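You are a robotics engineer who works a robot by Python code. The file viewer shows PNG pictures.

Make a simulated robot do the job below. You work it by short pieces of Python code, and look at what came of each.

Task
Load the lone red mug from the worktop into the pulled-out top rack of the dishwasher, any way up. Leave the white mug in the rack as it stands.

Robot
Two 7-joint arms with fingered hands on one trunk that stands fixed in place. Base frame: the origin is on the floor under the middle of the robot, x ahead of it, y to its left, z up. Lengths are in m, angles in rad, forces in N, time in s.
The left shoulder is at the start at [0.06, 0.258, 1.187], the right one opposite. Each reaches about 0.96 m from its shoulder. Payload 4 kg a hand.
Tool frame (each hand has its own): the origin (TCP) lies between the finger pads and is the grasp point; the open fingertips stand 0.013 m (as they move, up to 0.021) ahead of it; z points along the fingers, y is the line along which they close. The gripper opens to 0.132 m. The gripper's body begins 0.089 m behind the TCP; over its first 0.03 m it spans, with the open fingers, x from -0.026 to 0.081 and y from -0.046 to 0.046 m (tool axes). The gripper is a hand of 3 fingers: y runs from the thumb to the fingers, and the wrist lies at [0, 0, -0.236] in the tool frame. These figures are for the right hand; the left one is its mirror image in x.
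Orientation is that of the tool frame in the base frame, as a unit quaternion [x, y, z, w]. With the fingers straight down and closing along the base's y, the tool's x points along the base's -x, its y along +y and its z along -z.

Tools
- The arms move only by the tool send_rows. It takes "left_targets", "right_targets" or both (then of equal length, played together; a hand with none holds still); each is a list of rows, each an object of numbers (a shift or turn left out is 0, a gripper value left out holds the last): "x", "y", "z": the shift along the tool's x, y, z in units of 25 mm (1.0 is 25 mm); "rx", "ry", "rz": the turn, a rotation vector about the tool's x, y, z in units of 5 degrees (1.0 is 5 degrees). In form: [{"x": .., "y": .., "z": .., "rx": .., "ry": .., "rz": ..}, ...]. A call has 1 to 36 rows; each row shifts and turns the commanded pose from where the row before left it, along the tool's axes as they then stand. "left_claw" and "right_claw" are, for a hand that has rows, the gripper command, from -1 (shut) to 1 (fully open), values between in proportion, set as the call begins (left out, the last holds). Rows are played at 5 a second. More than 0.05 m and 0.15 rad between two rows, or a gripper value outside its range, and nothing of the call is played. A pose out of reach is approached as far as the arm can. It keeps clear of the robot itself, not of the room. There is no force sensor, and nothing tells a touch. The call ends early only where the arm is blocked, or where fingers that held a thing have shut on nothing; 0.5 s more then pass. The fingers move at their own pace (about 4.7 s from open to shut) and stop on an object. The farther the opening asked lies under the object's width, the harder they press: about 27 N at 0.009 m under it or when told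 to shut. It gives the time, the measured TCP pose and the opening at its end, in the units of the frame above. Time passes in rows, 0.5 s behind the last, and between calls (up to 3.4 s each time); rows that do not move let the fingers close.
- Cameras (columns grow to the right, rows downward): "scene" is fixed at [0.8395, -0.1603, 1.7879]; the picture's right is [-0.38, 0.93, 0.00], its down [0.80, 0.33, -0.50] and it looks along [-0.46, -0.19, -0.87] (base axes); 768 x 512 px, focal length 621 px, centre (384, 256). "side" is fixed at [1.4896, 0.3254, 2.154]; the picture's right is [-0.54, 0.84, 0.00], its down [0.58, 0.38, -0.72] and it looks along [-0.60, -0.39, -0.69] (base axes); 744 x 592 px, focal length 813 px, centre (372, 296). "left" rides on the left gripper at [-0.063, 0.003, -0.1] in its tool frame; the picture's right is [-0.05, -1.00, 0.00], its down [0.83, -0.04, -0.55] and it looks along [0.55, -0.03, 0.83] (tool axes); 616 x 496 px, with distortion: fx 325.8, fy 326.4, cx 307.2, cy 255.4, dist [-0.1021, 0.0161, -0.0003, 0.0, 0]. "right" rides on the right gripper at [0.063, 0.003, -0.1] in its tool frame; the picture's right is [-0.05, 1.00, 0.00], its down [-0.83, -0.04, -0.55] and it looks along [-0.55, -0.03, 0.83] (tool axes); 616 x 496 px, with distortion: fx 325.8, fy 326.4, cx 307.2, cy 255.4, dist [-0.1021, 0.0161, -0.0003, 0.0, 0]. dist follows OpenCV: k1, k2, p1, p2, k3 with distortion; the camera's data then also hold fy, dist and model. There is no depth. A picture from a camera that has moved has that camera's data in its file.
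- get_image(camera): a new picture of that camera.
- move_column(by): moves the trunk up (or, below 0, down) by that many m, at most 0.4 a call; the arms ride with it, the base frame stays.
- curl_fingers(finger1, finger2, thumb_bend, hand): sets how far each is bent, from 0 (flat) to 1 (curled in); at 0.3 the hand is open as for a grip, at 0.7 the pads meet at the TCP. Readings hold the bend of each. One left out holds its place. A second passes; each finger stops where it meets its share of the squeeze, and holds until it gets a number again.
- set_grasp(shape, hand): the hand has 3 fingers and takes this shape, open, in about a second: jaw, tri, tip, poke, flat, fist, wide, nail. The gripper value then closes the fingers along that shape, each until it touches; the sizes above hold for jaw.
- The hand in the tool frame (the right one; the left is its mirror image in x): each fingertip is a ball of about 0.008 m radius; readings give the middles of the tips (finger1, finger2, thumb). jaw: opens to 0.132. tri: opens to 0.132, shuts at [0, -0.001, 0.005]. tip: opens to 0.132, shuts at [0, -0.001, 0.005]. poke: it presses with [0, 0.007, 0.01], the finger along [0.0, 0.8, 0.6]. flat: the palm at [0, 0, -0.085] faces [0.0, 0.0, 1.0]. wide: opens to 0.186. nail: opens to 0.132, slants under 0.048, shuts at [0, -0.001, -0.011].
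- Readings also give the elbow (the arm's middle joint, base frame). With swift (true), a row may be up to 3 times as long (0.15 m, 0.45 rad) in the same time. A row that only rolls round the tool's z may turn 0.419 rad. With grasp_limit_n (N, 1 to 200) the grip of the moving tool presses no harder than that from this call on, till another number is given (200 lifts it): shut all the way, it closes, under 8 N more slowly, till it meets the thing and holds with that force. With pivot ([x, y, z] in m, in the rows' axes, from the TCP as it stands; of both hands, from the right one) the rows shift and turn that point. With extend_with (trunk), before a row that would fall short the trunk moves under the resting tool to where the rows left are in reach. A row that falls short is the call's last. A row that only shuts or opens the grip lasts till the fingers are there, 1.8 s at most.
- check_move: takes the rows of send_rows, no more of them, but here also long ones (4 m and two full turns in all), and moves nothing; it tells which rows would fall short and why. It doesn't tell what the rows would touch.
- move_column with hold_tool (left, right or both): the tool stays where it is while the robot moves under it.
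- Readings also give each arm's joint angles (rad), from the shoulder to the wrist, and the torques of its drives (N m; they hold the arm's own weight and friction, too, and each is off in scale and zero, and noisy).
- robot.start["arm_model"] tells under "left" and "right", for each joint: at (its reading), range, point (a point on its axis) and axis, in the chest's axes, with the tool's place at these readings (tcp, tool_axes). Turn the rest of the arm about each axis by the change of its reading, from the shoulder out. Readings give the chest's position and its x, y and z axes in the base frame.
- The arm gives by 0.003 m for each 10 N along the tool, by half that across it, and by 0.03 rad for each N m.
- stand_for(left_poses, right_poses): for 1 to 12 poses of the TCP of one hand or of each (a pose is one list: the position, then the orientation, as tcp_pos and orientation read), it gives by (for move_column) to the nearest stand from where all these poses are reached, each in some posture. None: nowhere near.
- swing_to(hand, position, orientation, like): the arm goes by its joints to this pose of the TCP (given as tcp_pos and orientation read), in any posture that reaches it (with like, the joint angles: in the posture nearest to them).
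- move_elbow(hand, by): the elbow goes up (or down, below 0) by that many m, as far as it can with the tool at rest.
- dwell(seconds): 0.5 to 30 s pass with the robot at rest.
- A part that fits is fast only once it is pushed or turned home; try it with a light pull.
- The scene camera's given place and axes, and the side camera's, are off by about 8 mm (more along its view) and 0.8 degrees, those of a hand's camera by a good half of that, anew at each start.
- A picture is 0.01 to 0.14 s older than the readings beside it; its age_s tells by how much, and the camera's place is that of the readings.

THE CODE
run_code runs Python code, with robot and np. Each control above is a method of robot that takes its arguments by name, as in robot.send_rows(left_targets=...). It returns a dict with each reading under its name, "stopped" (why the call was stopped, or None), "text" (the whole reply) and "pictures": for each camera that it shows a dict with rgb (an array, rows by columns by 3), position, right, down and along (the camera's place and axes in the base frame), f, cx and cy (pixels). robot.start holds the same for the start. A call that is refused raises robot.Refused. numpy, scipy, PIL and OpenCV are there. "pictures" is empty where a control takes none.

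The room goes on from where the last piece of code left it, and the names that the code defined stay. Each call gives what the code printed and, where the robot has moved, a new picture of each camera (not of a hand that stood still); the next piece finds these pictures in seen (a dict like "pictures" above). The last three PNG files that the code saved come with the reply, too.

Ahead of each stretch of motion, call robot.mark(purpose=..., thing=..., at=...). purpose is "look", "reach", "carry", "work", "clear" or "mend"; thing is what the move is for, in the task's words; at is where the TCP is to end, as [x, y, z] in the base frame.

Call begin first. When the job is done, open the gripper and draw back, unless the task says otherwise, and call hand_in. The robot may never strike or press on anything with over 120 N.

Request:
begin()

```text
The code runs in /workdir/runs/start0.
time_s: 0.0
left_tcp_pos: [0.4886, -0.043, 1.1596]
left_orientation: [0.0, 1.0, 0.0, -0.002]
left_opening: 0.132
left_shape: jaw
left_bend: [0.3, 0.3, 0.3]
left_fingertips: [[-0.0119, 0.074, 0.0053], [0.0123, 0.0746, 0.0046], [0.0003, -0.0745, 0.0041]]
left_joint angles: [1.855, 0.18, -1.194, 1.353, -1.524, 1.988, -0.363]
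left_joint torques: [22.34, -1.44, 7.8, -0.58, 0.7, 0.03, -0.05]
left_elbow: [0.3925, 0.2907, 1.2429]
right_tcp_pos: [0.4361, -0.4971, 1.1709]
right_orientation: [0.001, 1.0, 0.0, -0.001]
right_opening: 0.1314
right_shape: jaw
right_bend: [0.3, 0.3, 0.3]
right_fingertips: [[0.0122, 0.0738, 0.0045], [-0.0125, 0.0741, 0.0051], [0.0005, -0.075, 0.0041]]
right_joint angles: [0.278, 1.998, 0.084, 1.639, -1.126, 1.744, 1.67]
right_joint torques: [8.63, 14.18, 8.67, -3.22, 1.16, -0.07, 0.08]
right_elbow: [0.0711, -0.5663, 1.3348]
trunk travel left (down, up): [-0.22, 0.241]
chest position: [0.0247, -0.0025, 1.1917]
chest axes: [[0.9882, -0.0001, -0.1531], [0.0004, 1.0, 0.0021], [0.1531, -0.0021, 0.9882]]
at 0 s; pictures: scene, right, left, side
```

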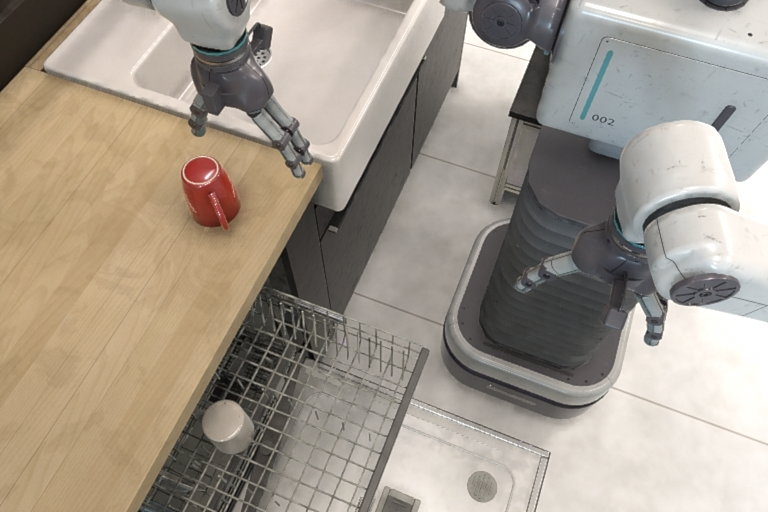

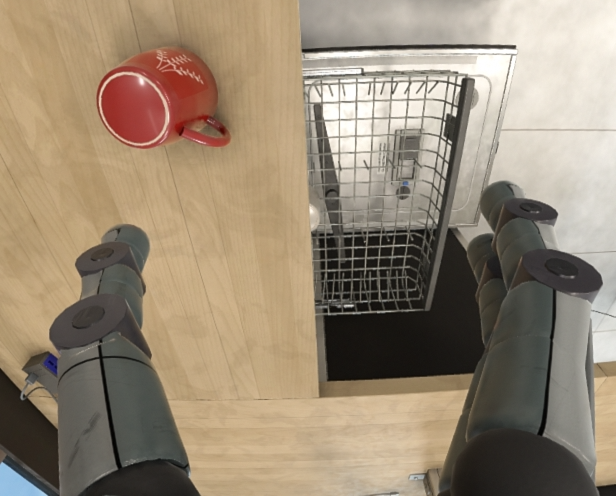

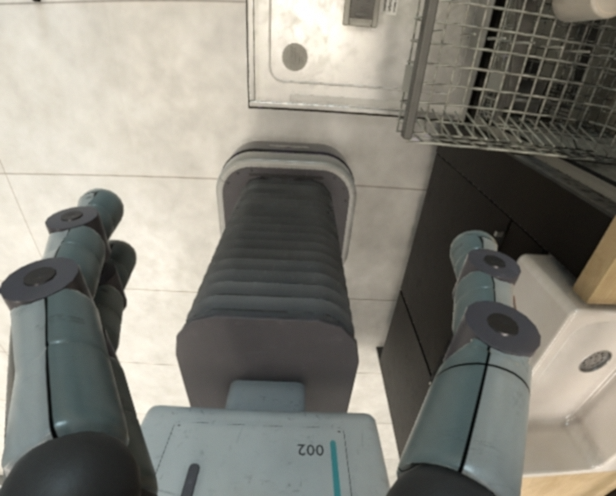

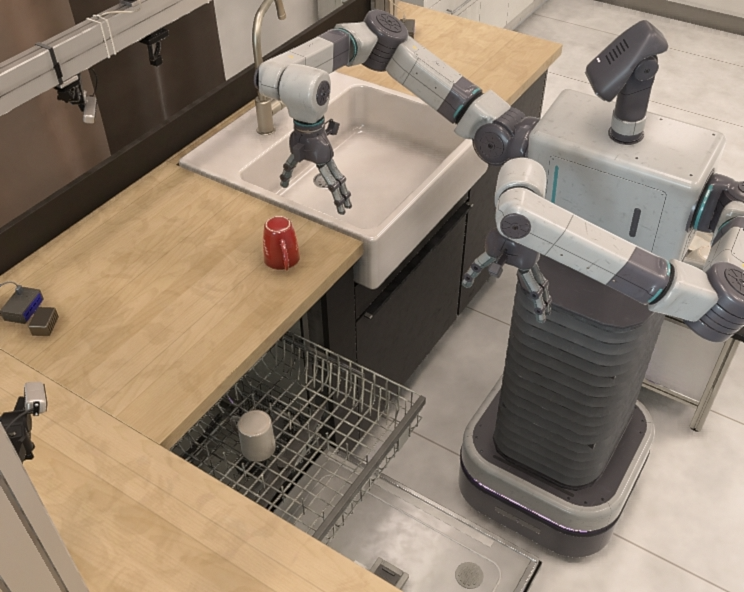

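```python
import numpy as np, cv2, json
from PIL import Image
S=robot.start
P=S['pictures']
for k,v in P.items():
    print(k,{a:(b if a!='rgb' else b.shape) for a,b in v.items()})
print([k for k in S.keys()])
print(S['arm_model'])
def crop(p,box,scale,name):
    im=Image.fromarray(p['rgb']).crop(box)
    im=im.resize((im.width*scale,im.height*scale),Image.LANCZOS); im.save(name)
crop(P['scene'],(150,130,280,250),7,'a.png')
crop(P['side'],(240,195,330,285),9,'b.png')
crop(P['right'],(70,20,260,170),5,'c.png')
```

```text
scene {'position': array([ 0.8395, -0.1603,  1.7879]), 'right': array([-0.3789,  0.9255,  0.    ]), 'down': array([ 0.8033,  0.3288, -0.4966]), 'along': array([-0.4596, -0.1881, -0.868 ]), 'f': 621.0, 'cx': 384.0, 'cy': 256.0, 'age_s': 0.136, 'rgb': (512, 768, 3)}
right {'position': array([ 0.374, -0.492,  1.273]), 'right': array([ 5.420e-02,  9.985e-01, -3.000e-04]), 'down': array([ 0.8306, -0.0449,  0.5551]), 'along': array([ 0.5543, -0.0302, -0.8318]), 'f': 325.8, 'cx': 307.2, 'cy': 255.4, 'fy': 326.4, 'dist': array([-0.1021,  0.0161, -0.0003,  0.    ,  0.    ]), 'model': 'radial', 'age_s': 0.118, 'rgb': (496, 616, 3)}
left {'position': array([ 0.5509, -0.0382,  1.2577]), 'right': array([ 0.0502, -0.9988, -0.0022]), 'down': array([-0.8301, -0.0429,  0.556 ]), 'along': array([-0.5555, -0.0261, -0.8311]), 'f': 325.8, 'cx': 307.2, 'cy': 255.4, 'fy': 326.4, 'dist': array([-0.1021,  0.0161, -0.0003,  0.    ,  0.    ]), 'model': 'radial', 'age_s': 0.12, 'rgb': (496, 616, 3)}
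side {'position': array([1.4896, 0.3254, 2.154 ]), 'right': array([-0.5449,  0.8385,  0.    ]), 'down': array([ 0.5808,  0.3774, -0.7213]), 'along': array([-0.6048, -0.393 , -0.6927]), 'f': 813.3, 'cx': 372.0, 'cy': 296.0, 'age_s': 0.111, 'rgb': (592, 744, 3)}
['stopped', 'text', 'time_s', 'left_tcp_pos', 'left_orientation', 'left_opening', 'left_shape', 'left_bend', 'left_fingertips', 'left_joint angles', 'left_joint torques', 'left_elbow', 'right_tcp_pos', 'right_orientation', 'right_opening', 'right_shape', 'right_bend', 'right_fingertips', 'right_joint angles', 'right_joint torques', 'right_elbow', 'trunk travel left (down, up)', 'chest position', 'chest axes', 'pictures', 'arm_model']
{'left': {'at': [1.85563, 0.17907, -1.19293, 1.35246, -1.52385, 1.9888, -0.36285], 'range': [[-1.15192, 2.96706], [-0.40143, 2.56563], [-2.56563, 2.56563], [0.03491, 2.51327], [-2.86234, 2.86234], [-2.00713, 2.00713], [-3.00197, 3.00197]], 'point': [[0.0355, 0.1871, 0.0], [0.0356, 0.2606, -0.0001], [0.1317, 0.2788, 0.0284], [0.3576, 0.2924, 0.1076], [0.4169, 0.2025, 0.1675], [0.4217, -0.0367, 0.2729], [0.4302, -0.0369, 0.2186]], 'axis': [[-0.0003, -1.0, 0.002], [-0.2846, 0.0021, 0.9586], [-0.9434, -0.1784, -0.2797], [0.3274, -0.3649, -0.8716], [-0.2566, 0.8534, -0.4537], [0.9237, 0.3547, 0.1448], [-0.1558, 0.0026, 0.9878]], 'slides': [False, False, False, False, False, False, False], 'tcp': [0.4585, -0.0374, 0.0395], 'tool_axes': [[-0.9878, 0.0003, -0.1558], [0.0007, 1.0, -0.0025], [0.1558, -0.0026, -0.9878]]}, 'right': {'at': [0.27768, 1.99927, 0.08395, 1.63886, -1.12626, 1.74289, 1.66958], 'range': [[-1.15192, 2.96706], [-0.40143, 2.56563], [-2.56563, 2.56563], [0.03491, 2.51327], [-2.86234, 2.86234], [-2.00713, 2.00713], [-3.00197, 3.00197]], 'point': [[0.0354, -0.1822, 0.0008], [0.0354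, -0.2557, 0.0009], [0.0236, -0.3483, 0.0418], [0.0256, -0.5633, 0.1481], [0.1362, -0.5802, 0.1998], [0.3685, -0.4908, 0.2801], [0.377, -0.491, 0.2258]], 'axis': [[-0.0003, -1.0, 0.002], [-0.9607, -0.0003, -0.2777], [-0.1156, -0.9088, 0.4009], [-0.332, 0.4158, 0.8467], [0.9418, 0.097, 0.3217], [-0.0962, 0.9952, -0.0185], [0.156, -0.0033, -0.9878]], 'slides': [False, False, False, False, False, False, False], 'tcp': [0.4053, -0.4916, 0.0466], 'tool_axes': [[-0.9878, 0.0007, -0.156], [0.0012, 1.0, -0.0031], [0.156, -0.0033, -0.9878]]}}
at 0 s; pictures: a.png, b.png, c.png
```

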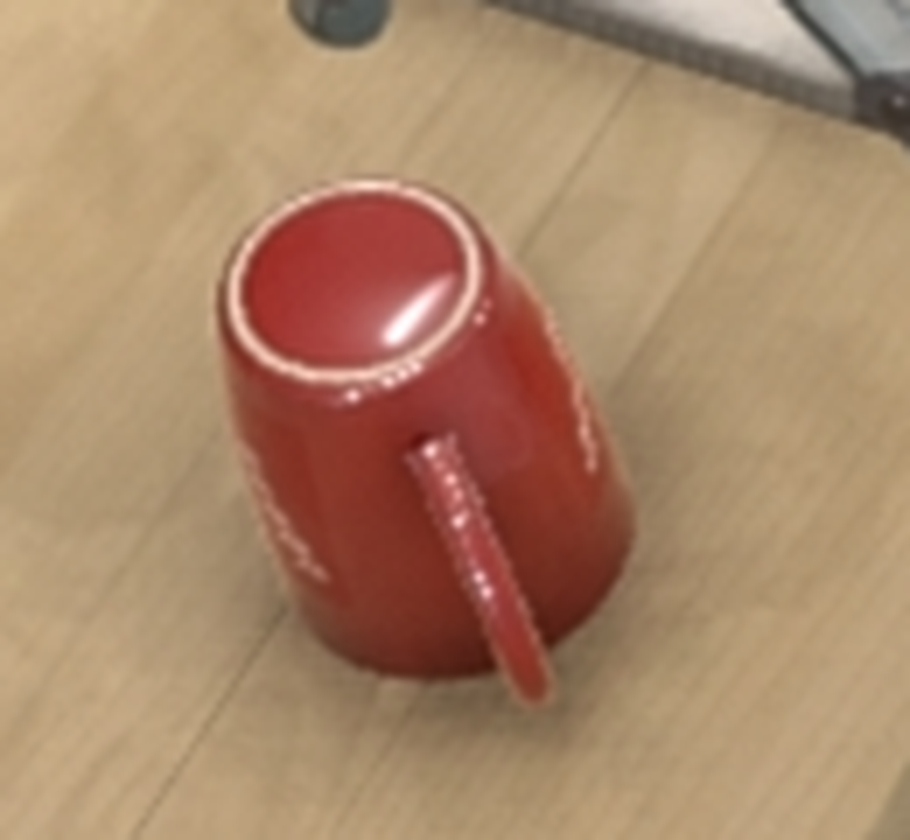

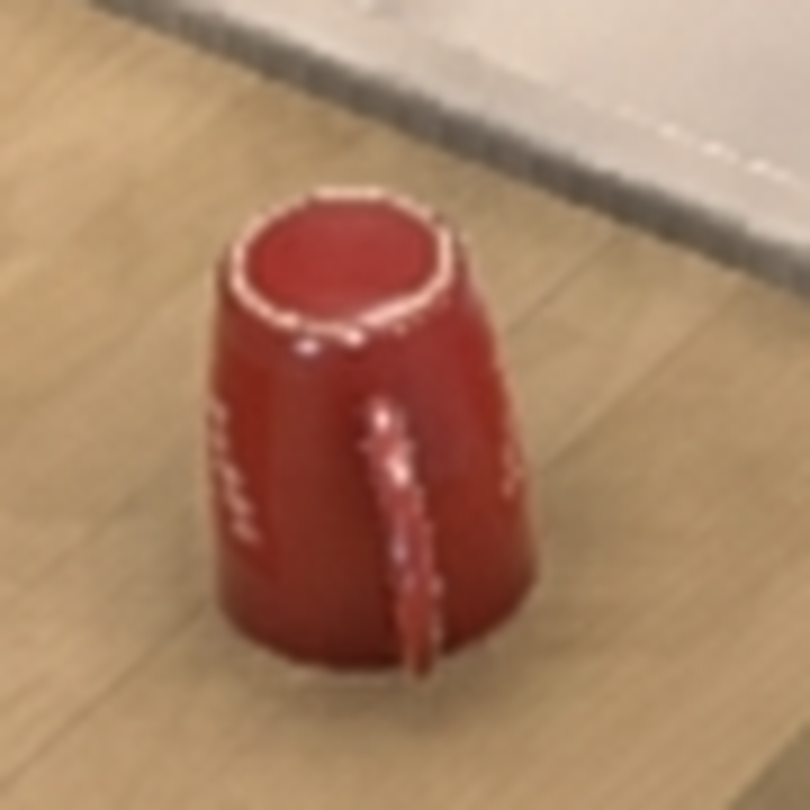

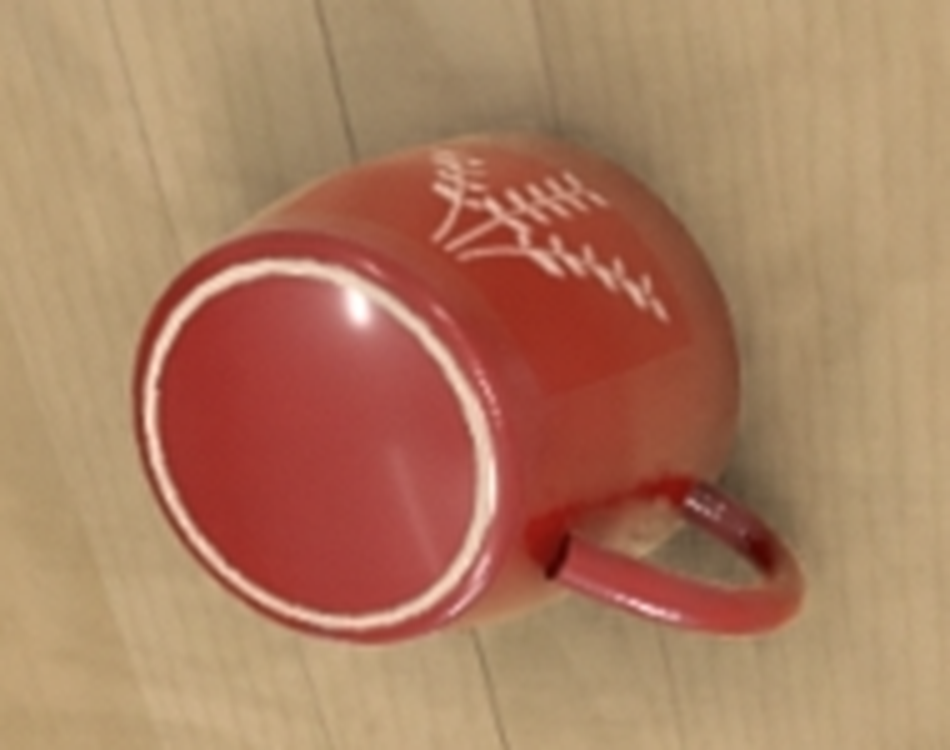

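```python
from scipy.spatial.transform import Rotation as Rot
from scipy.optimize import least_squares
def ray(p,u,v):
    if 'dist' in p:
        K=np.array([[p['f'],0,p['cx']],[0,p['fy'],p['cy']],[0,0,1]])
        x,y=cv2.undistortPointsIter(np.array([[[u,v]]],float),K,np.array(p['dist']),None,None,(3,100,1e-9))[0,0]
    else:
        x,y=(u-p['cx'])/p['f'],(v-p['cy'])/p['f']
    d=x*np.array(p['right'])+y*np.array(p['down'])+np.array(p['along'])
    return np.array(p['position']),d/np.linalg.norm(d)
def proj(p,X):
    X=np.atleast_2d(X)-p['position']
    x,y,z=X@p['right'],X@p['down'],X@p['along']
    x=x/z;y=y/z
    if 'dist' in p:
        k1,k2,p1,p2,k3=p['dist'];r2=x*x+y*y;g=1+k1*r2+k2*r2**2+k3*r2**3
        x,y=x*g+2*p1*x*y+p2*(r2+2*x*x),y*g+p1*(r2+2*y*y)+2*p2*x*y
    return np.c_[p['cx']+p['f']*x,p['cy']+p.get('fy',p['f'])*y]
def tri(obs):
    A=np.zeros((3,3));b=np.zeros(3);R=[]
    for p,u,v in obs:
        o,d=ray(p,u,v);M=np.eye(3)-np.outer(d,d);A+=M;b+=M@o;R.append((o,M))
    X=np.linalg.solve(A,b)
    return X.round(4),[round(float(np.linalg.norm(M@(X-o))),4) for o,M in R]
def onz(p,u,v,z):
    o,d=ray(p,u,v);return o+d*(z-o[2])/d[2]
o=[(P['scene'],150+353/7,130+281/7),(P['side'],240+342/9,195+260/9),(P['right'],70+319/5,20+445/5)]
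print(tri(o)); print(tri(o[:2]),tri(o[1:]),tri(o[::2]))
crop(P['scene'],(130,270,450,512),4,'a.png')
crop(P['side'],(160,320,440,550),5,'b.png')
crop(P['right'],(290,40,520,330),4,'c.png')
```

```text
(array([ 0.4041, -0.635 ,  1.0126]), [0.0152, 0.0085, 0.0071])
(array([ 0.359 , -0.6814,  0.9543]), [0.0076, 0.0076]) (array([ 0.4062, -0.6306,  1.0059]), [0.0002, 0.0002]) (array([ 0.4054, -0.6299,  1.0292]), [0.01, 0.01])
at 0 s; pictures: a.png, b.png, c.png
```

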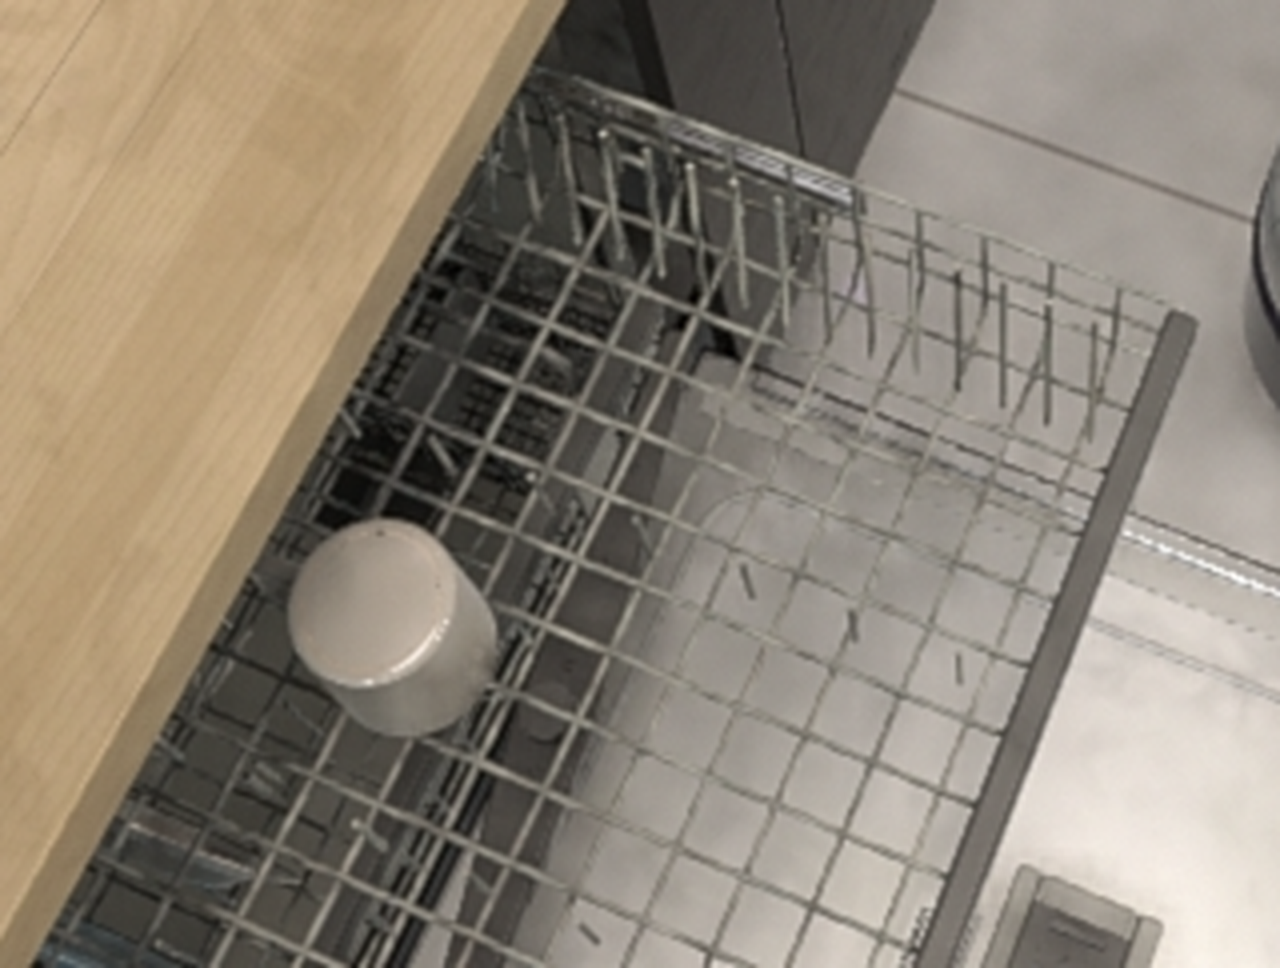

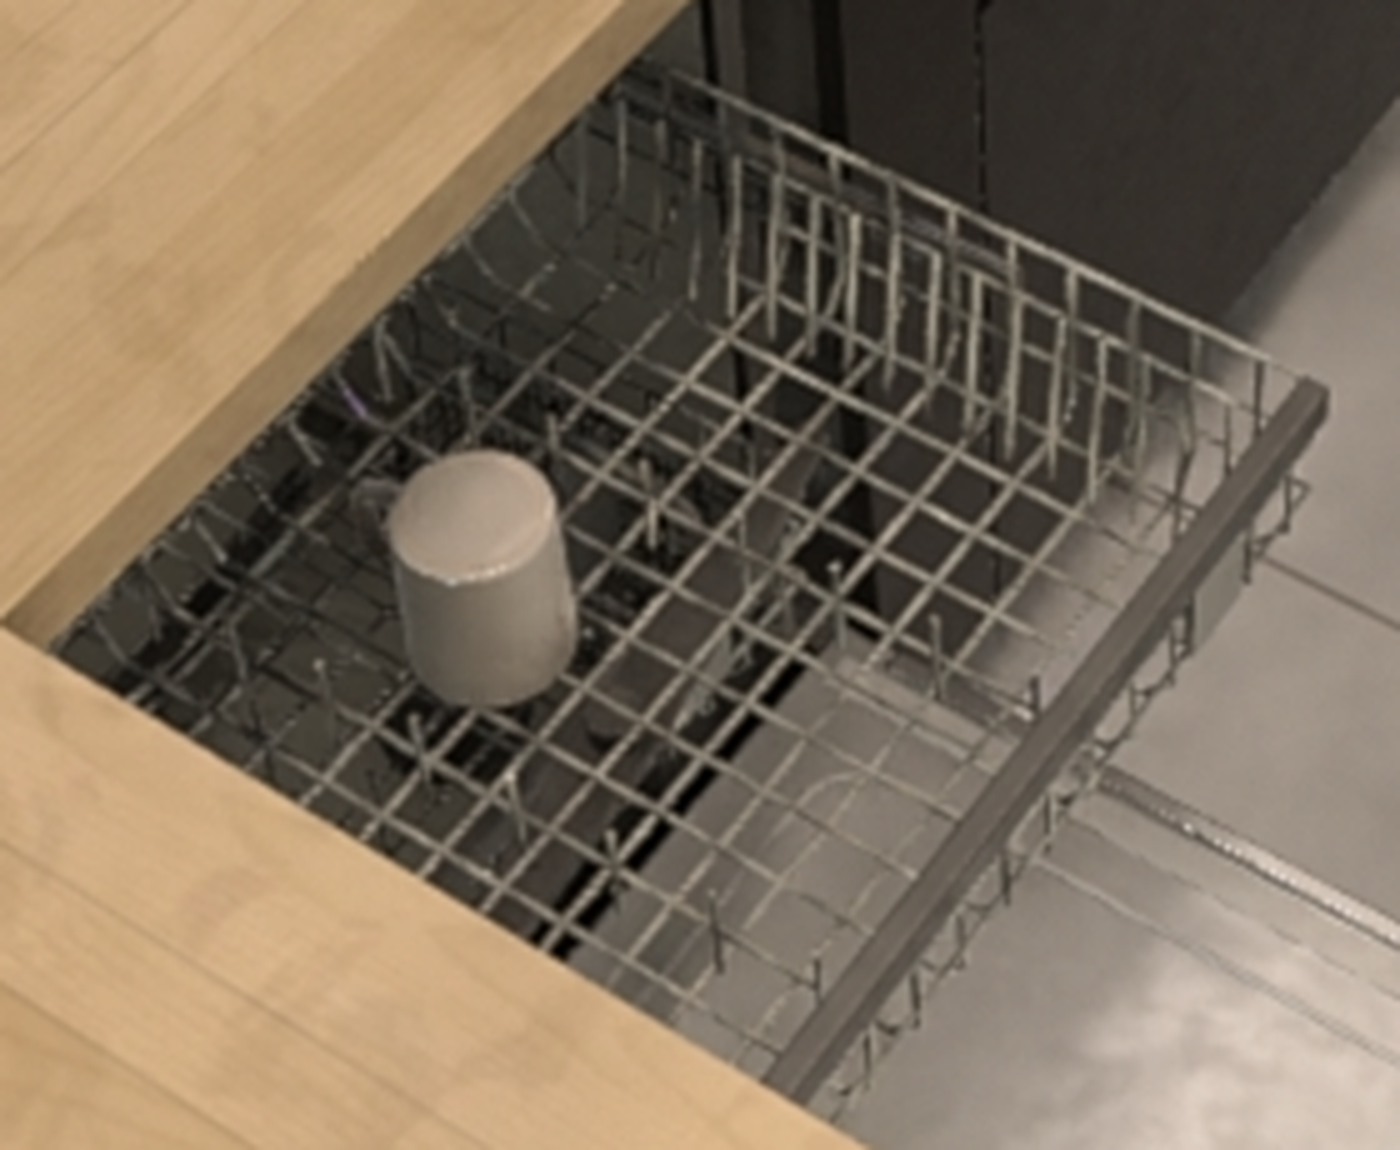

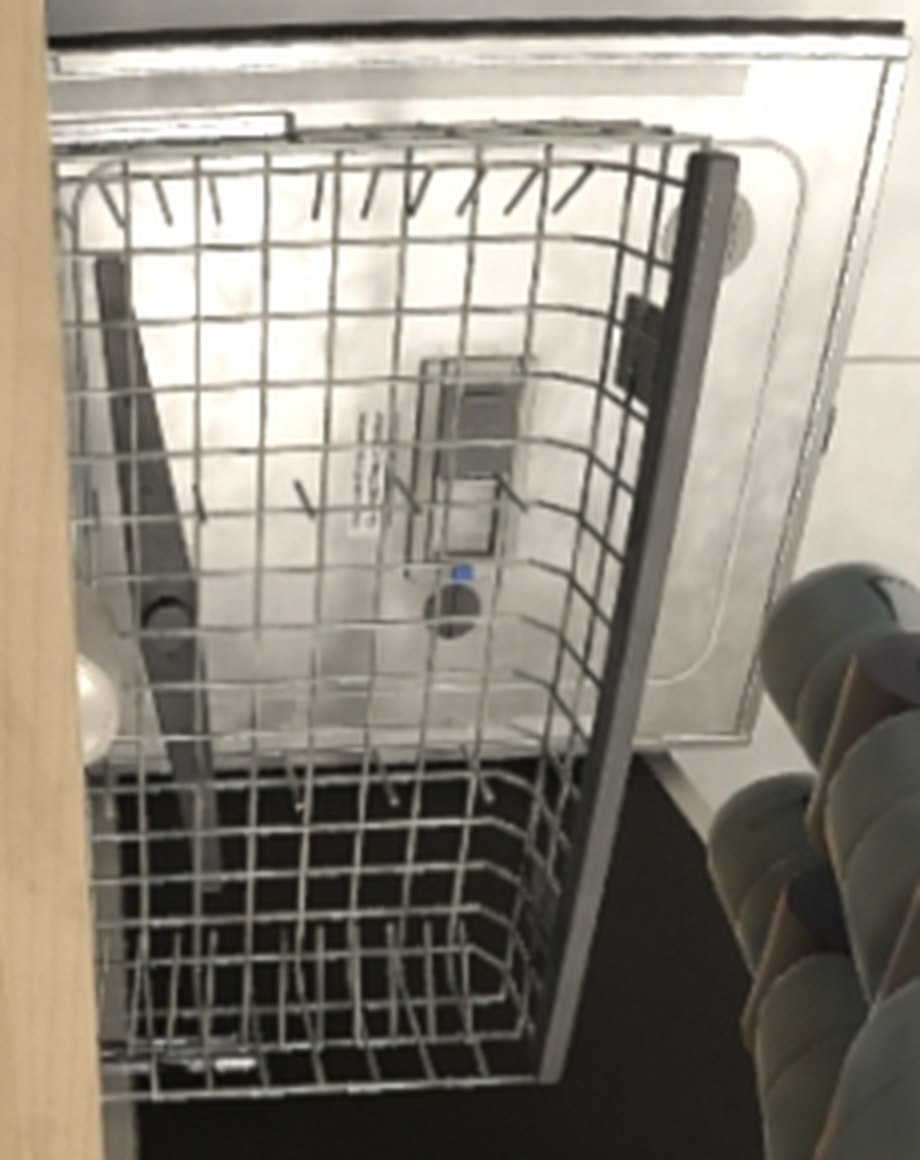

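```python
def avgpic(cam,n=6):
    ims=[]
    for i in range(n):
        r=robot.get_image(camera=cam); p=r['pictures'][cam]; ims.append(p['rgb'].astype(float))
    p=dict(p); p['rgb']=np.mean(ims,0).round().astype(np.uint8); return p
A0={c:avgpic(c) for c in ['scene','side','right','left']}
for c in A0: print(c,A0[c]['position'],A0[c]['along'])
def tips(S,h):
    R=Rot.from_quat(S[h+'_orientation']); return R.apply(S[h+'_fingertips'])+S[h+'_tcp_pos']
from PIL import ImageDraw
def cropm(p,box,scale,pts=None,name=None,gamma=1,lines=None):
    a=p['rgb']
    if gamma!=1: a=(255*(a/255.)**gamma).astype(np.uint8)
    im=Image.fromarray(a).crop(box); im=im.resize((im.width*scale,im.height*scale),Image.LANCZOS)
    d=ImageDraw.Draw(im)
    T=lambda X:(proj(p,X)-box[:2])*scale
    if pts is not None:
        for x,y in T(pts): d.ellipse((x-3,y-3,x+3,y+3),fill=(0,255,0))
    if lines is not None:
        for L in lines: d.line([tuple(q) for q in T(L)],fill=(0,255,255),width=1)
    if name: im.save(name)
    return im
def mont(ims,name):
    W=sum(i.width for i in ims);H=max(i.height for i in ims);m=Image.new('RGB',(W,H));x=0
    for i in ims: m.paste(i,(x,0));x+=i.width
    m.save(name)
T=np.r_[tips(S,'right'),tips(S,'left')]
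print(T)
print(proj(A0['scene'],T),proj(A0['side'],T))
mont([cropm(A0['scene'],(175,90,325,190),5,T),cropm(A0['scene'],(505,255,675,355),5,T)],'a.png')
mont([cropm(A0['side'],(270,150,360,220),8,T),cropm(A0['side'],(455,255,560,330),8,T)],'b.png')
cropm(A0['left'],(230,0,616,320),3,T,'c.png')
```

```text
scene [ 0.8395 -0.1603  1.7879] [-0.4596 -0.1881 -0.868 ]
side [1.4896 0.3254 2.154 ] [-0.6048 -0.393  -0.6927]
right [ 0.374 -0.492  1.273] [ 0.5543 -0.0302 -0.8318]
left [ 0.5509 -0.0382  1.2577] [-0.5555 -0.0261 -0.8311]
[[ 0.42403865 -0.42327574  1.16642426]
 [ 0.44873795 -0.42302514  1.16577486]
 [ 0.4354418  -0.57209884  1.16680116]
 [ 0.5004787   0.031       1.15425244]
 [ 0.4762817   0.0316      1.15504924]
 [ 0.4882836  -0.1175      1.15550123]]
[[315.54511928 167.14704267]
 [307.21063201 182.24412593]
 [207.5004348  138.69979331]
 [667.22955494 353.56063828]
 [671.81145434 334.15272835]
 [536.69864538 296.66639886]] [[348.37432716 201.23219985]
 [341.45993385 207.91213872]
 [285.45649892 179.93728108]
 [540.92194136 316.54563901]
 [547.11327165 308.09838723]
 [468.31785132 280.24722314]]
at 0 s; pictures: a.png, b.png, c.png
```

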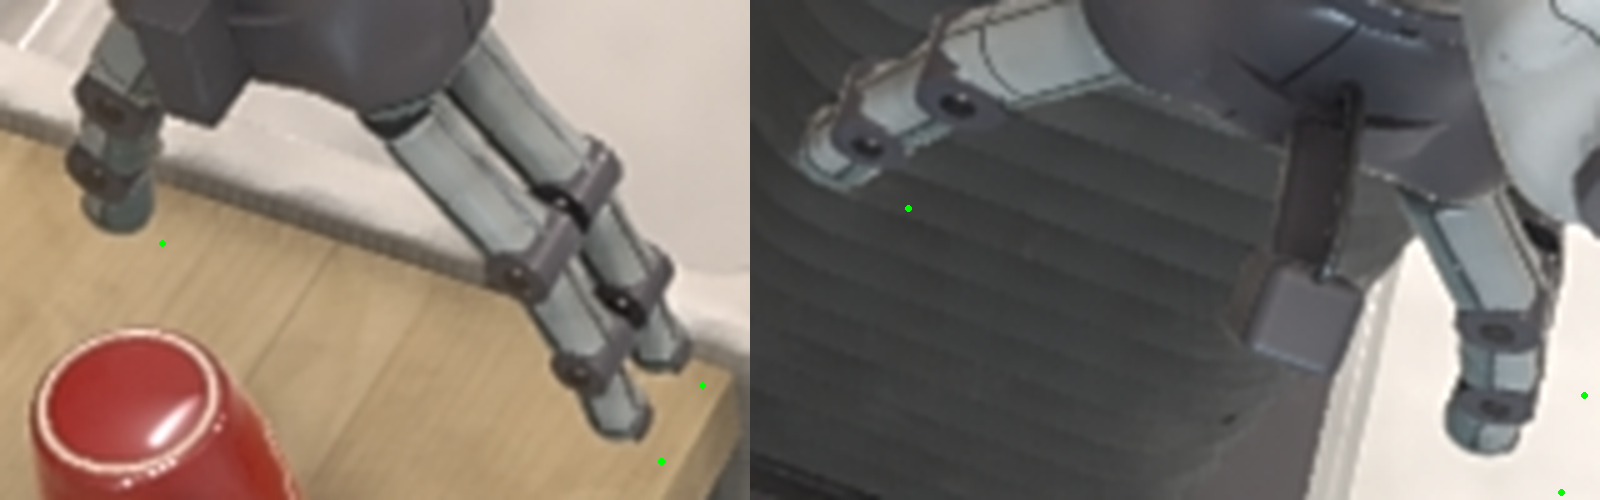

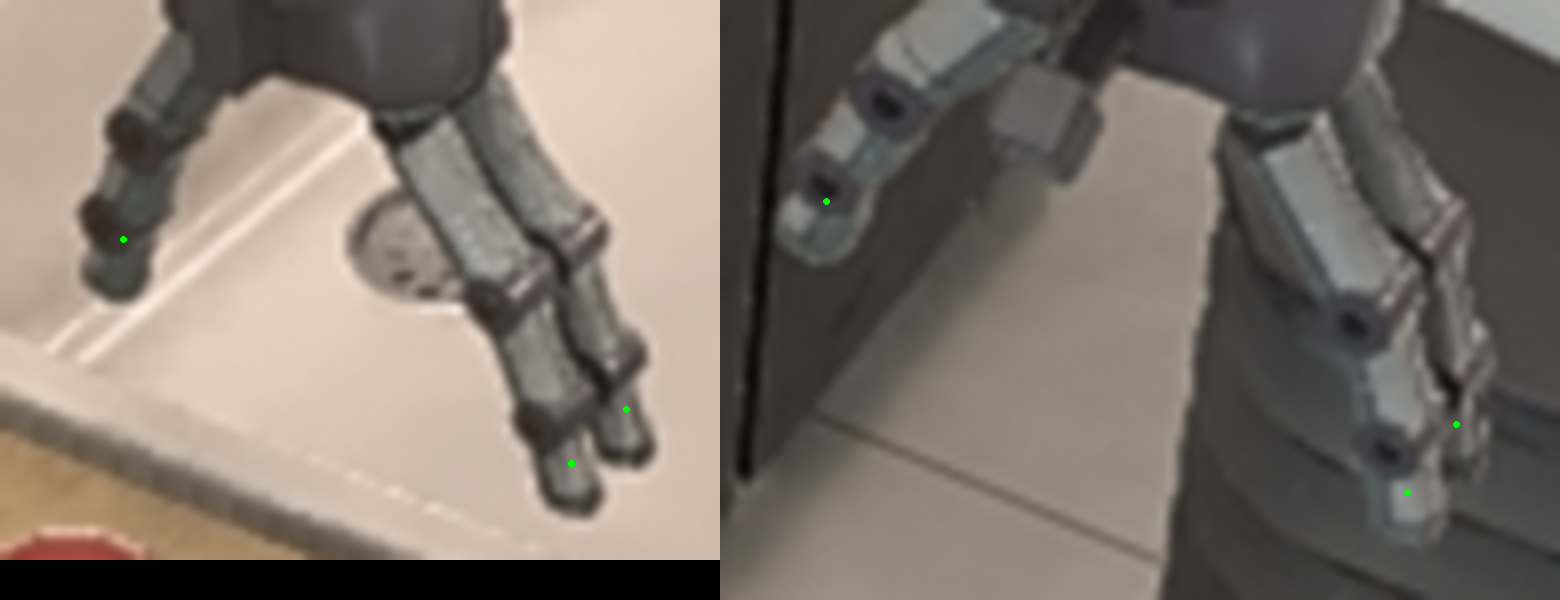

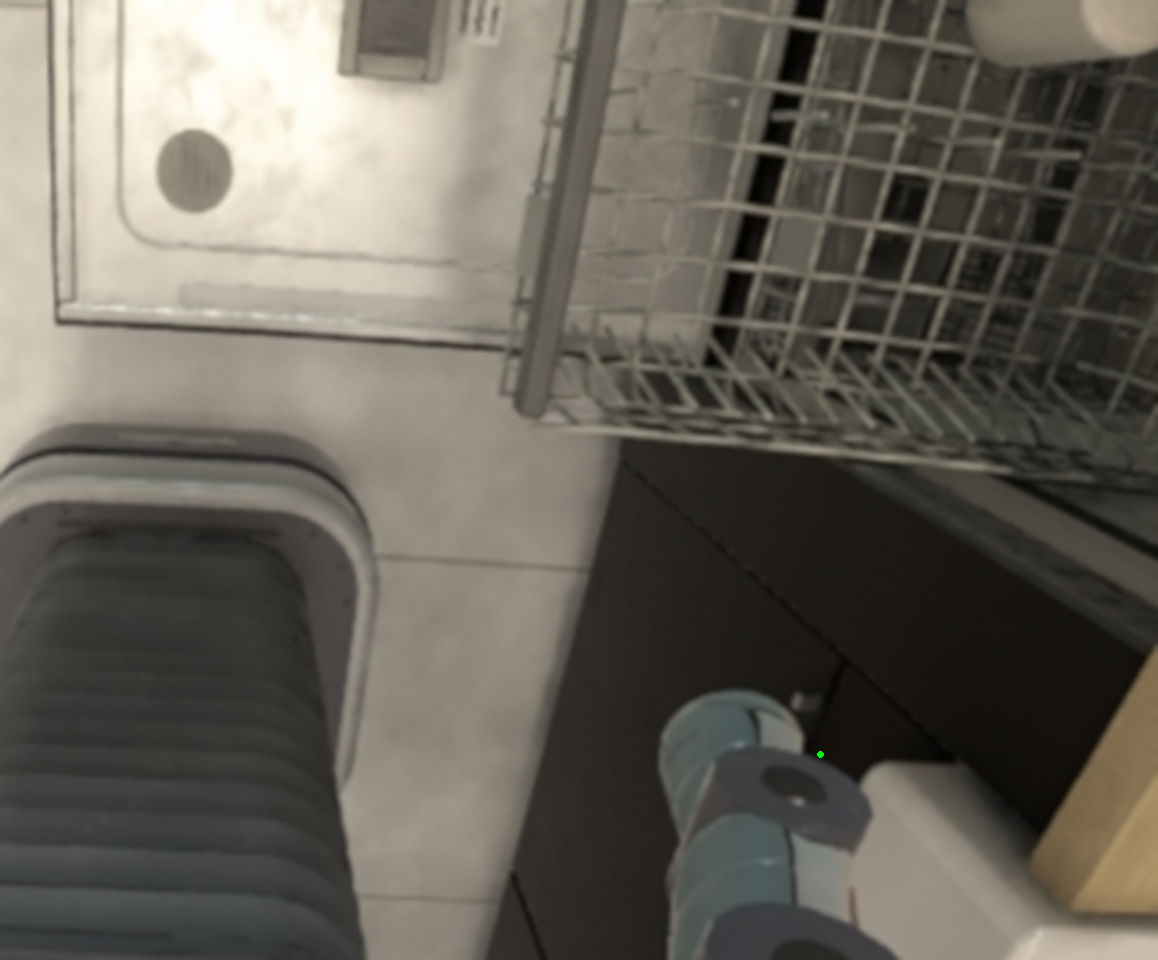

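```python
cropm(A0['left'],(0,0,616,496),2,T[3:],'a.png')
cropm(A0['right'],(0,0,616,496),2,T[:3],'b.png')
cropm(A0['scene'],(0,0,768,512),2,None,'c.png')
print(proj(A0['left'],T[3:]),proj(A0['right'],T[:3]))
```

```text
[[108.29495435 203.3755513 ]
 [122.57003049 260.09540232]
 [503.60226829 251.64050759]] [[502.43255194 198.67011044]
 [486.34682704 254.03923735]
 [114.46066291 244.47297863]]
at 0 s; pictures: a.png, b.png, c.png
```

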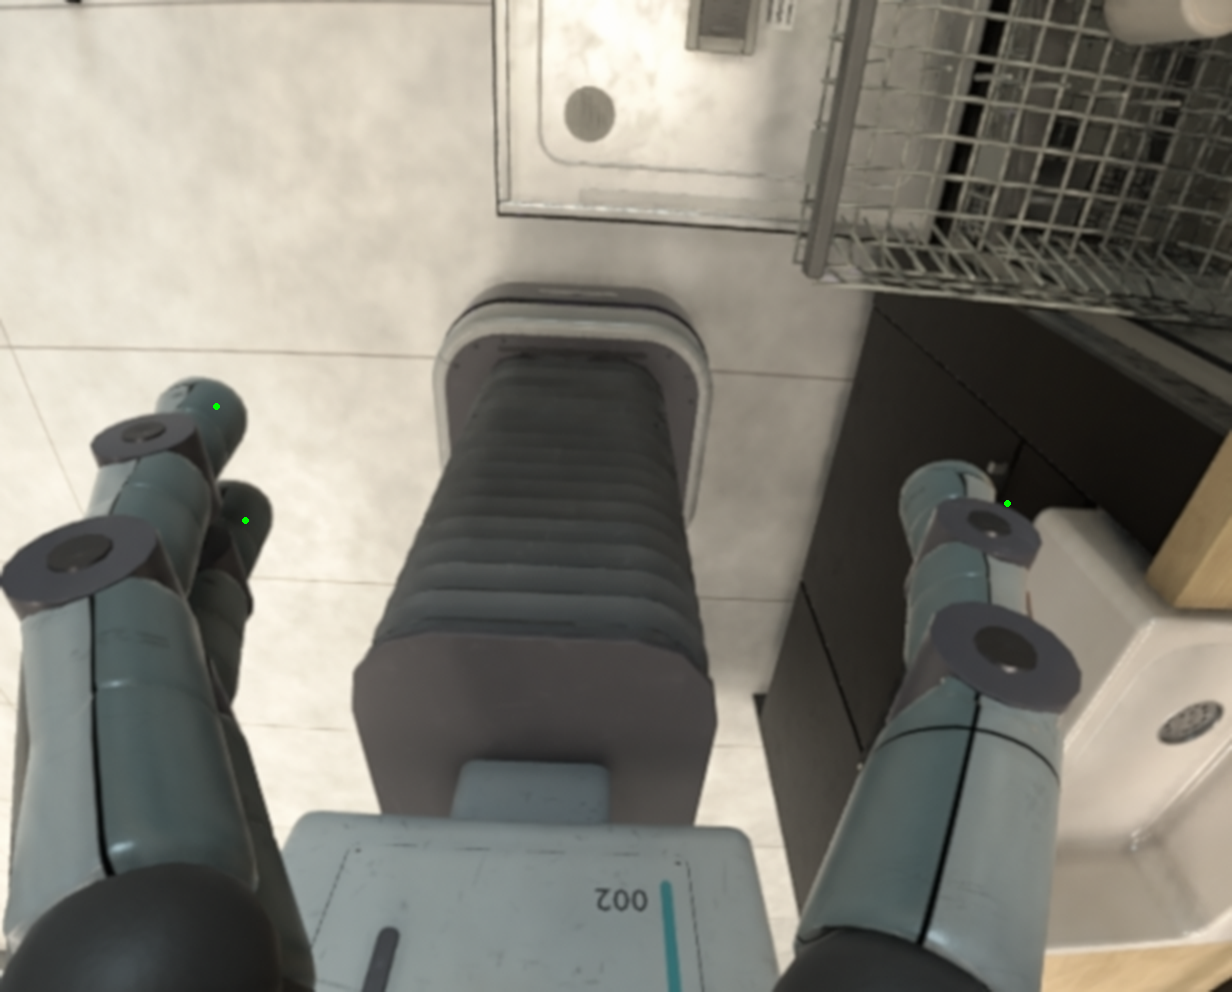

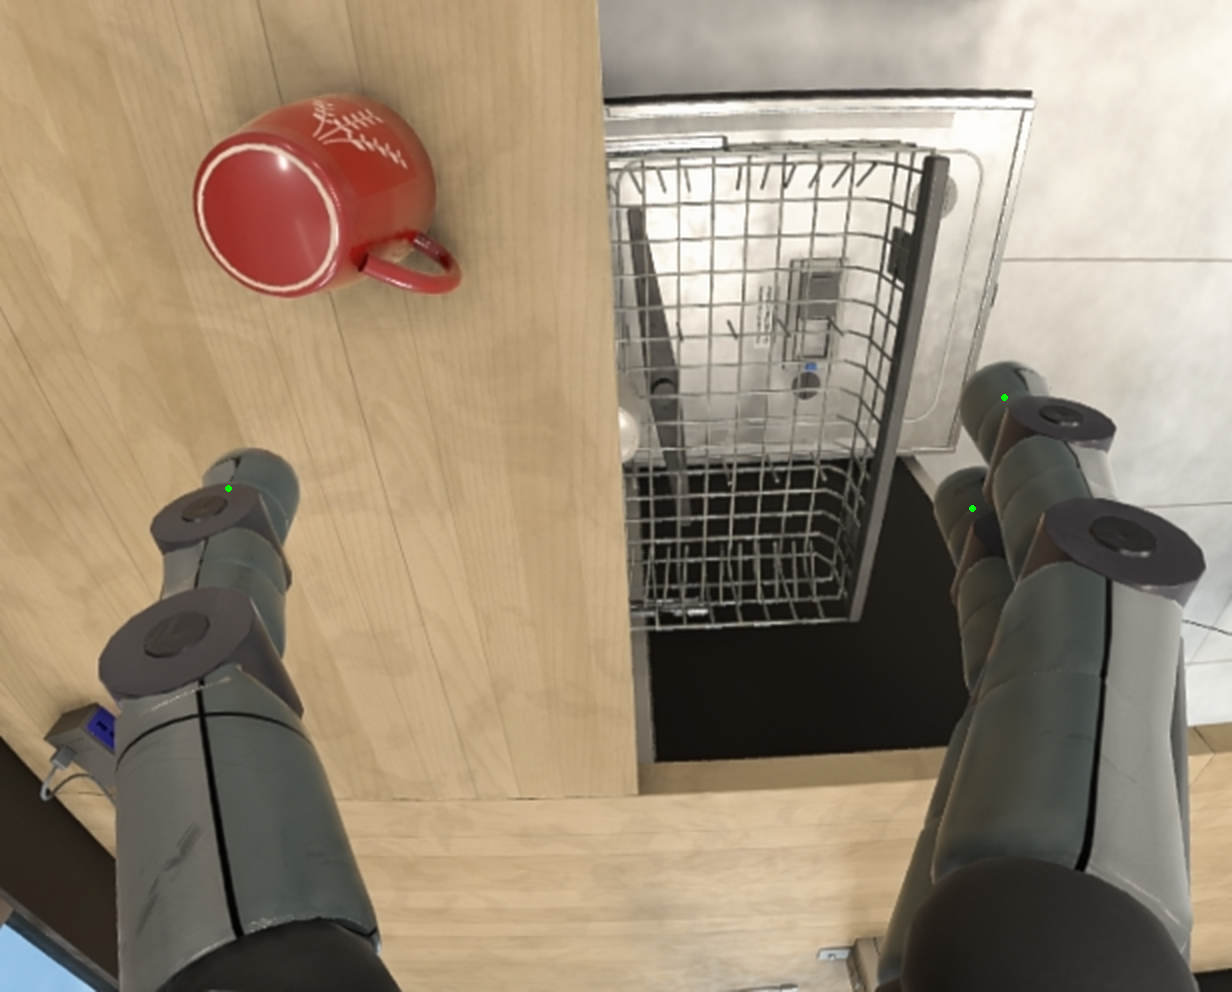

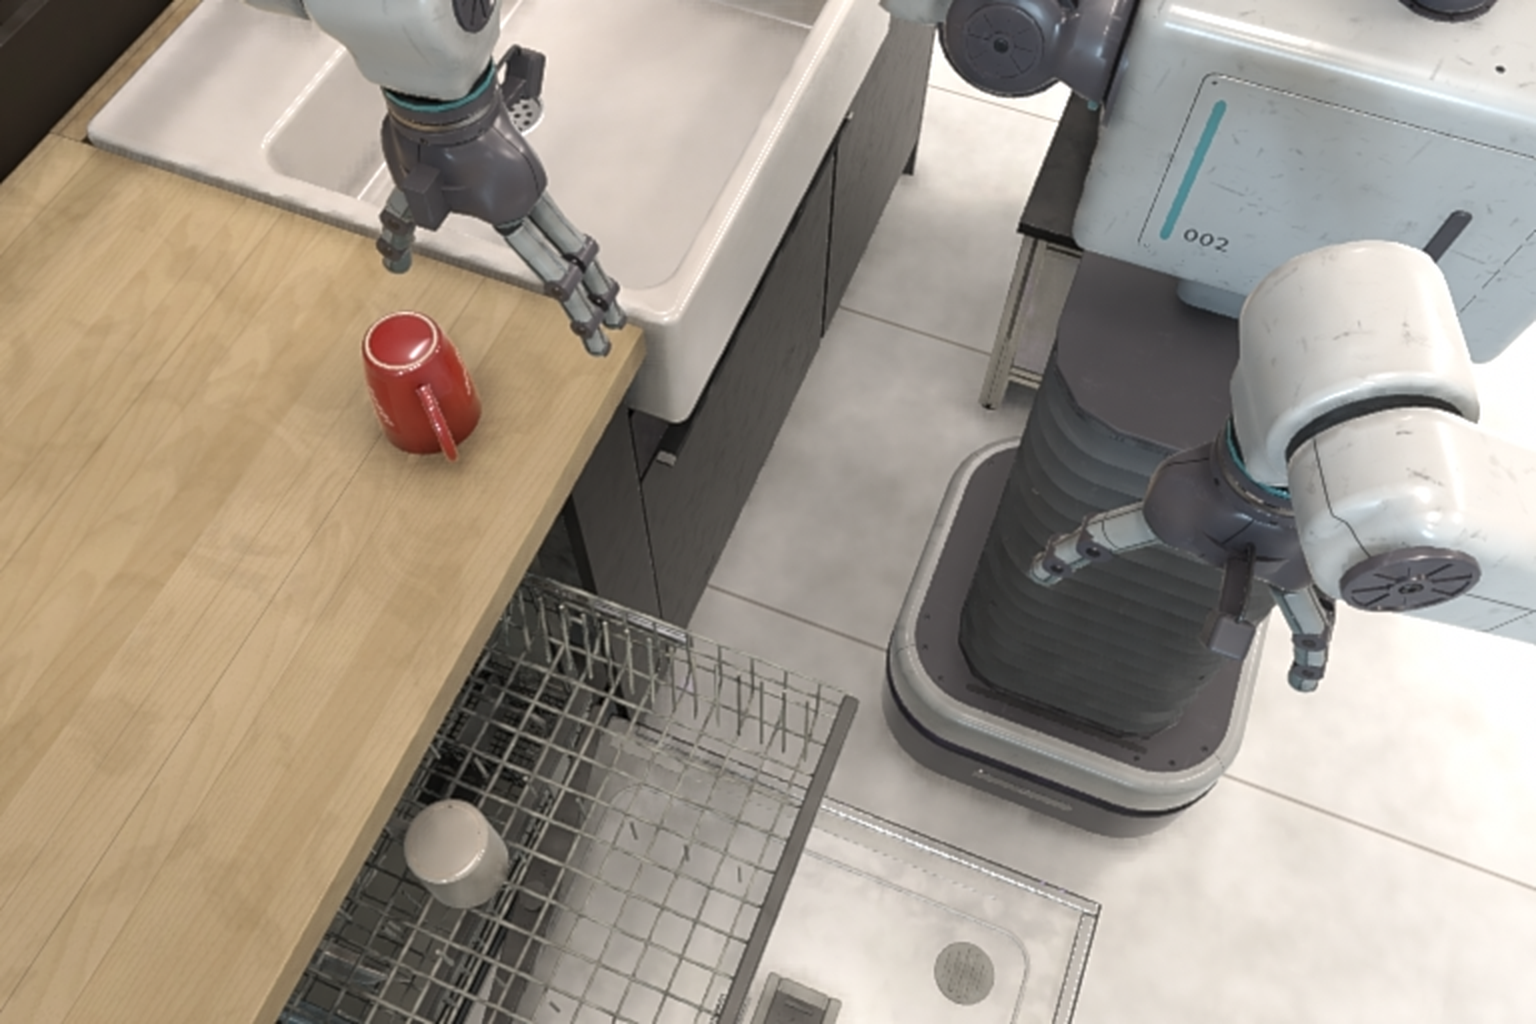

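```python
def patch(p,u,v,r=16,s=10):
    u0,v0=int(round(u))-r,int(round(v))-r
    im=Image.fromarray(p['rgb']).crop((u0,v0,u0+2*r,v0+2*r)).resize((2*r*s,2*r*s),Image.BICUBIC)
    d=ImageDraw.Draw(im);x,y=(u-u0)*s,(v-v0)*s
    d.line((x-8,y,x+8,y),fill=(0,255,0));d.line((x,y-8,x,y+8),fill=(0,255,0));return im
ties={
 'door':{'scene':(550,452.5),'side':(541,561),'right':(516.5,48.5),'left':(248.5,107)},
 'vent':{'scene':(482,486.5),'side':(469,575),'left':(294.5,57),'right':(467,98)},
 'bar':{'scene':(425,349),'side':(422,397),'right':(468.5,78.5),'left':(407.5,138.5)},
 'wt':{'scene':(321.5,165),'side':(362,242),'left':(587.5,304)},
 'inner':{'side':(161,444),'right':(319,397.5)},
 'disp':{'scene':(420.5,499.5),'side':(408,574),'left':(343,24.5),'right':(422.5,129.5)},
 'disp2':{'scene':(385.5,486.5),'side':(380,557),'left':(376.5,27),'right':(395.5,130)},
}
def sheet(keys,name):
    cams=['scene','side','right','left']
    m=Image.new('RGB',(320*4,320*len(keys)))
    for i,k in enumerate(keys):
        for j,c in enumerate(cams):
            if c in ties[k]: m.paste(patch(A0[c],*ties[k][c]),(320*j,320*i))
    m.save(name)
sheet(['door','vent','bar'],'a.png');sheet(['wt','inner','disp','disp2'],'b.png')
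for k in ties: print(k,tri([(A0[c],*uv) for c,uv in ties[k].items()]))
```

```text
door (array([0.381 , 0.1159, 0.2164]), [0.0283, 0.0099, 0.0088, 0.0161])
vent (array([ 0.5203, -0.0173,  0.2248]), [0.026, 0.0075, 0.0154, 0.006])
bar (array([ 0.4218, -0.2316,  0.6853]), [0.0209, 0.0049, 0.0076, 0.0133])
wt (array([ 0.2194, -0.5349,  0.8719]), [0.0045, 0.0071, 0.0029])
inner (array([ 0.9487, -0.4977,  0.9077]), [0.003, 0.003])
disp (array([ 0.607 , -0.1451,  0.2336]), [0.0249, 0.0067, 0.0166, 0.0083])
disp2 (array([ 0.6076, -0.2319,  0.2324]), [0.024, 0.0088, 0.0129, 0.0071])
at 0 s; pictures: a.png, b.png
```

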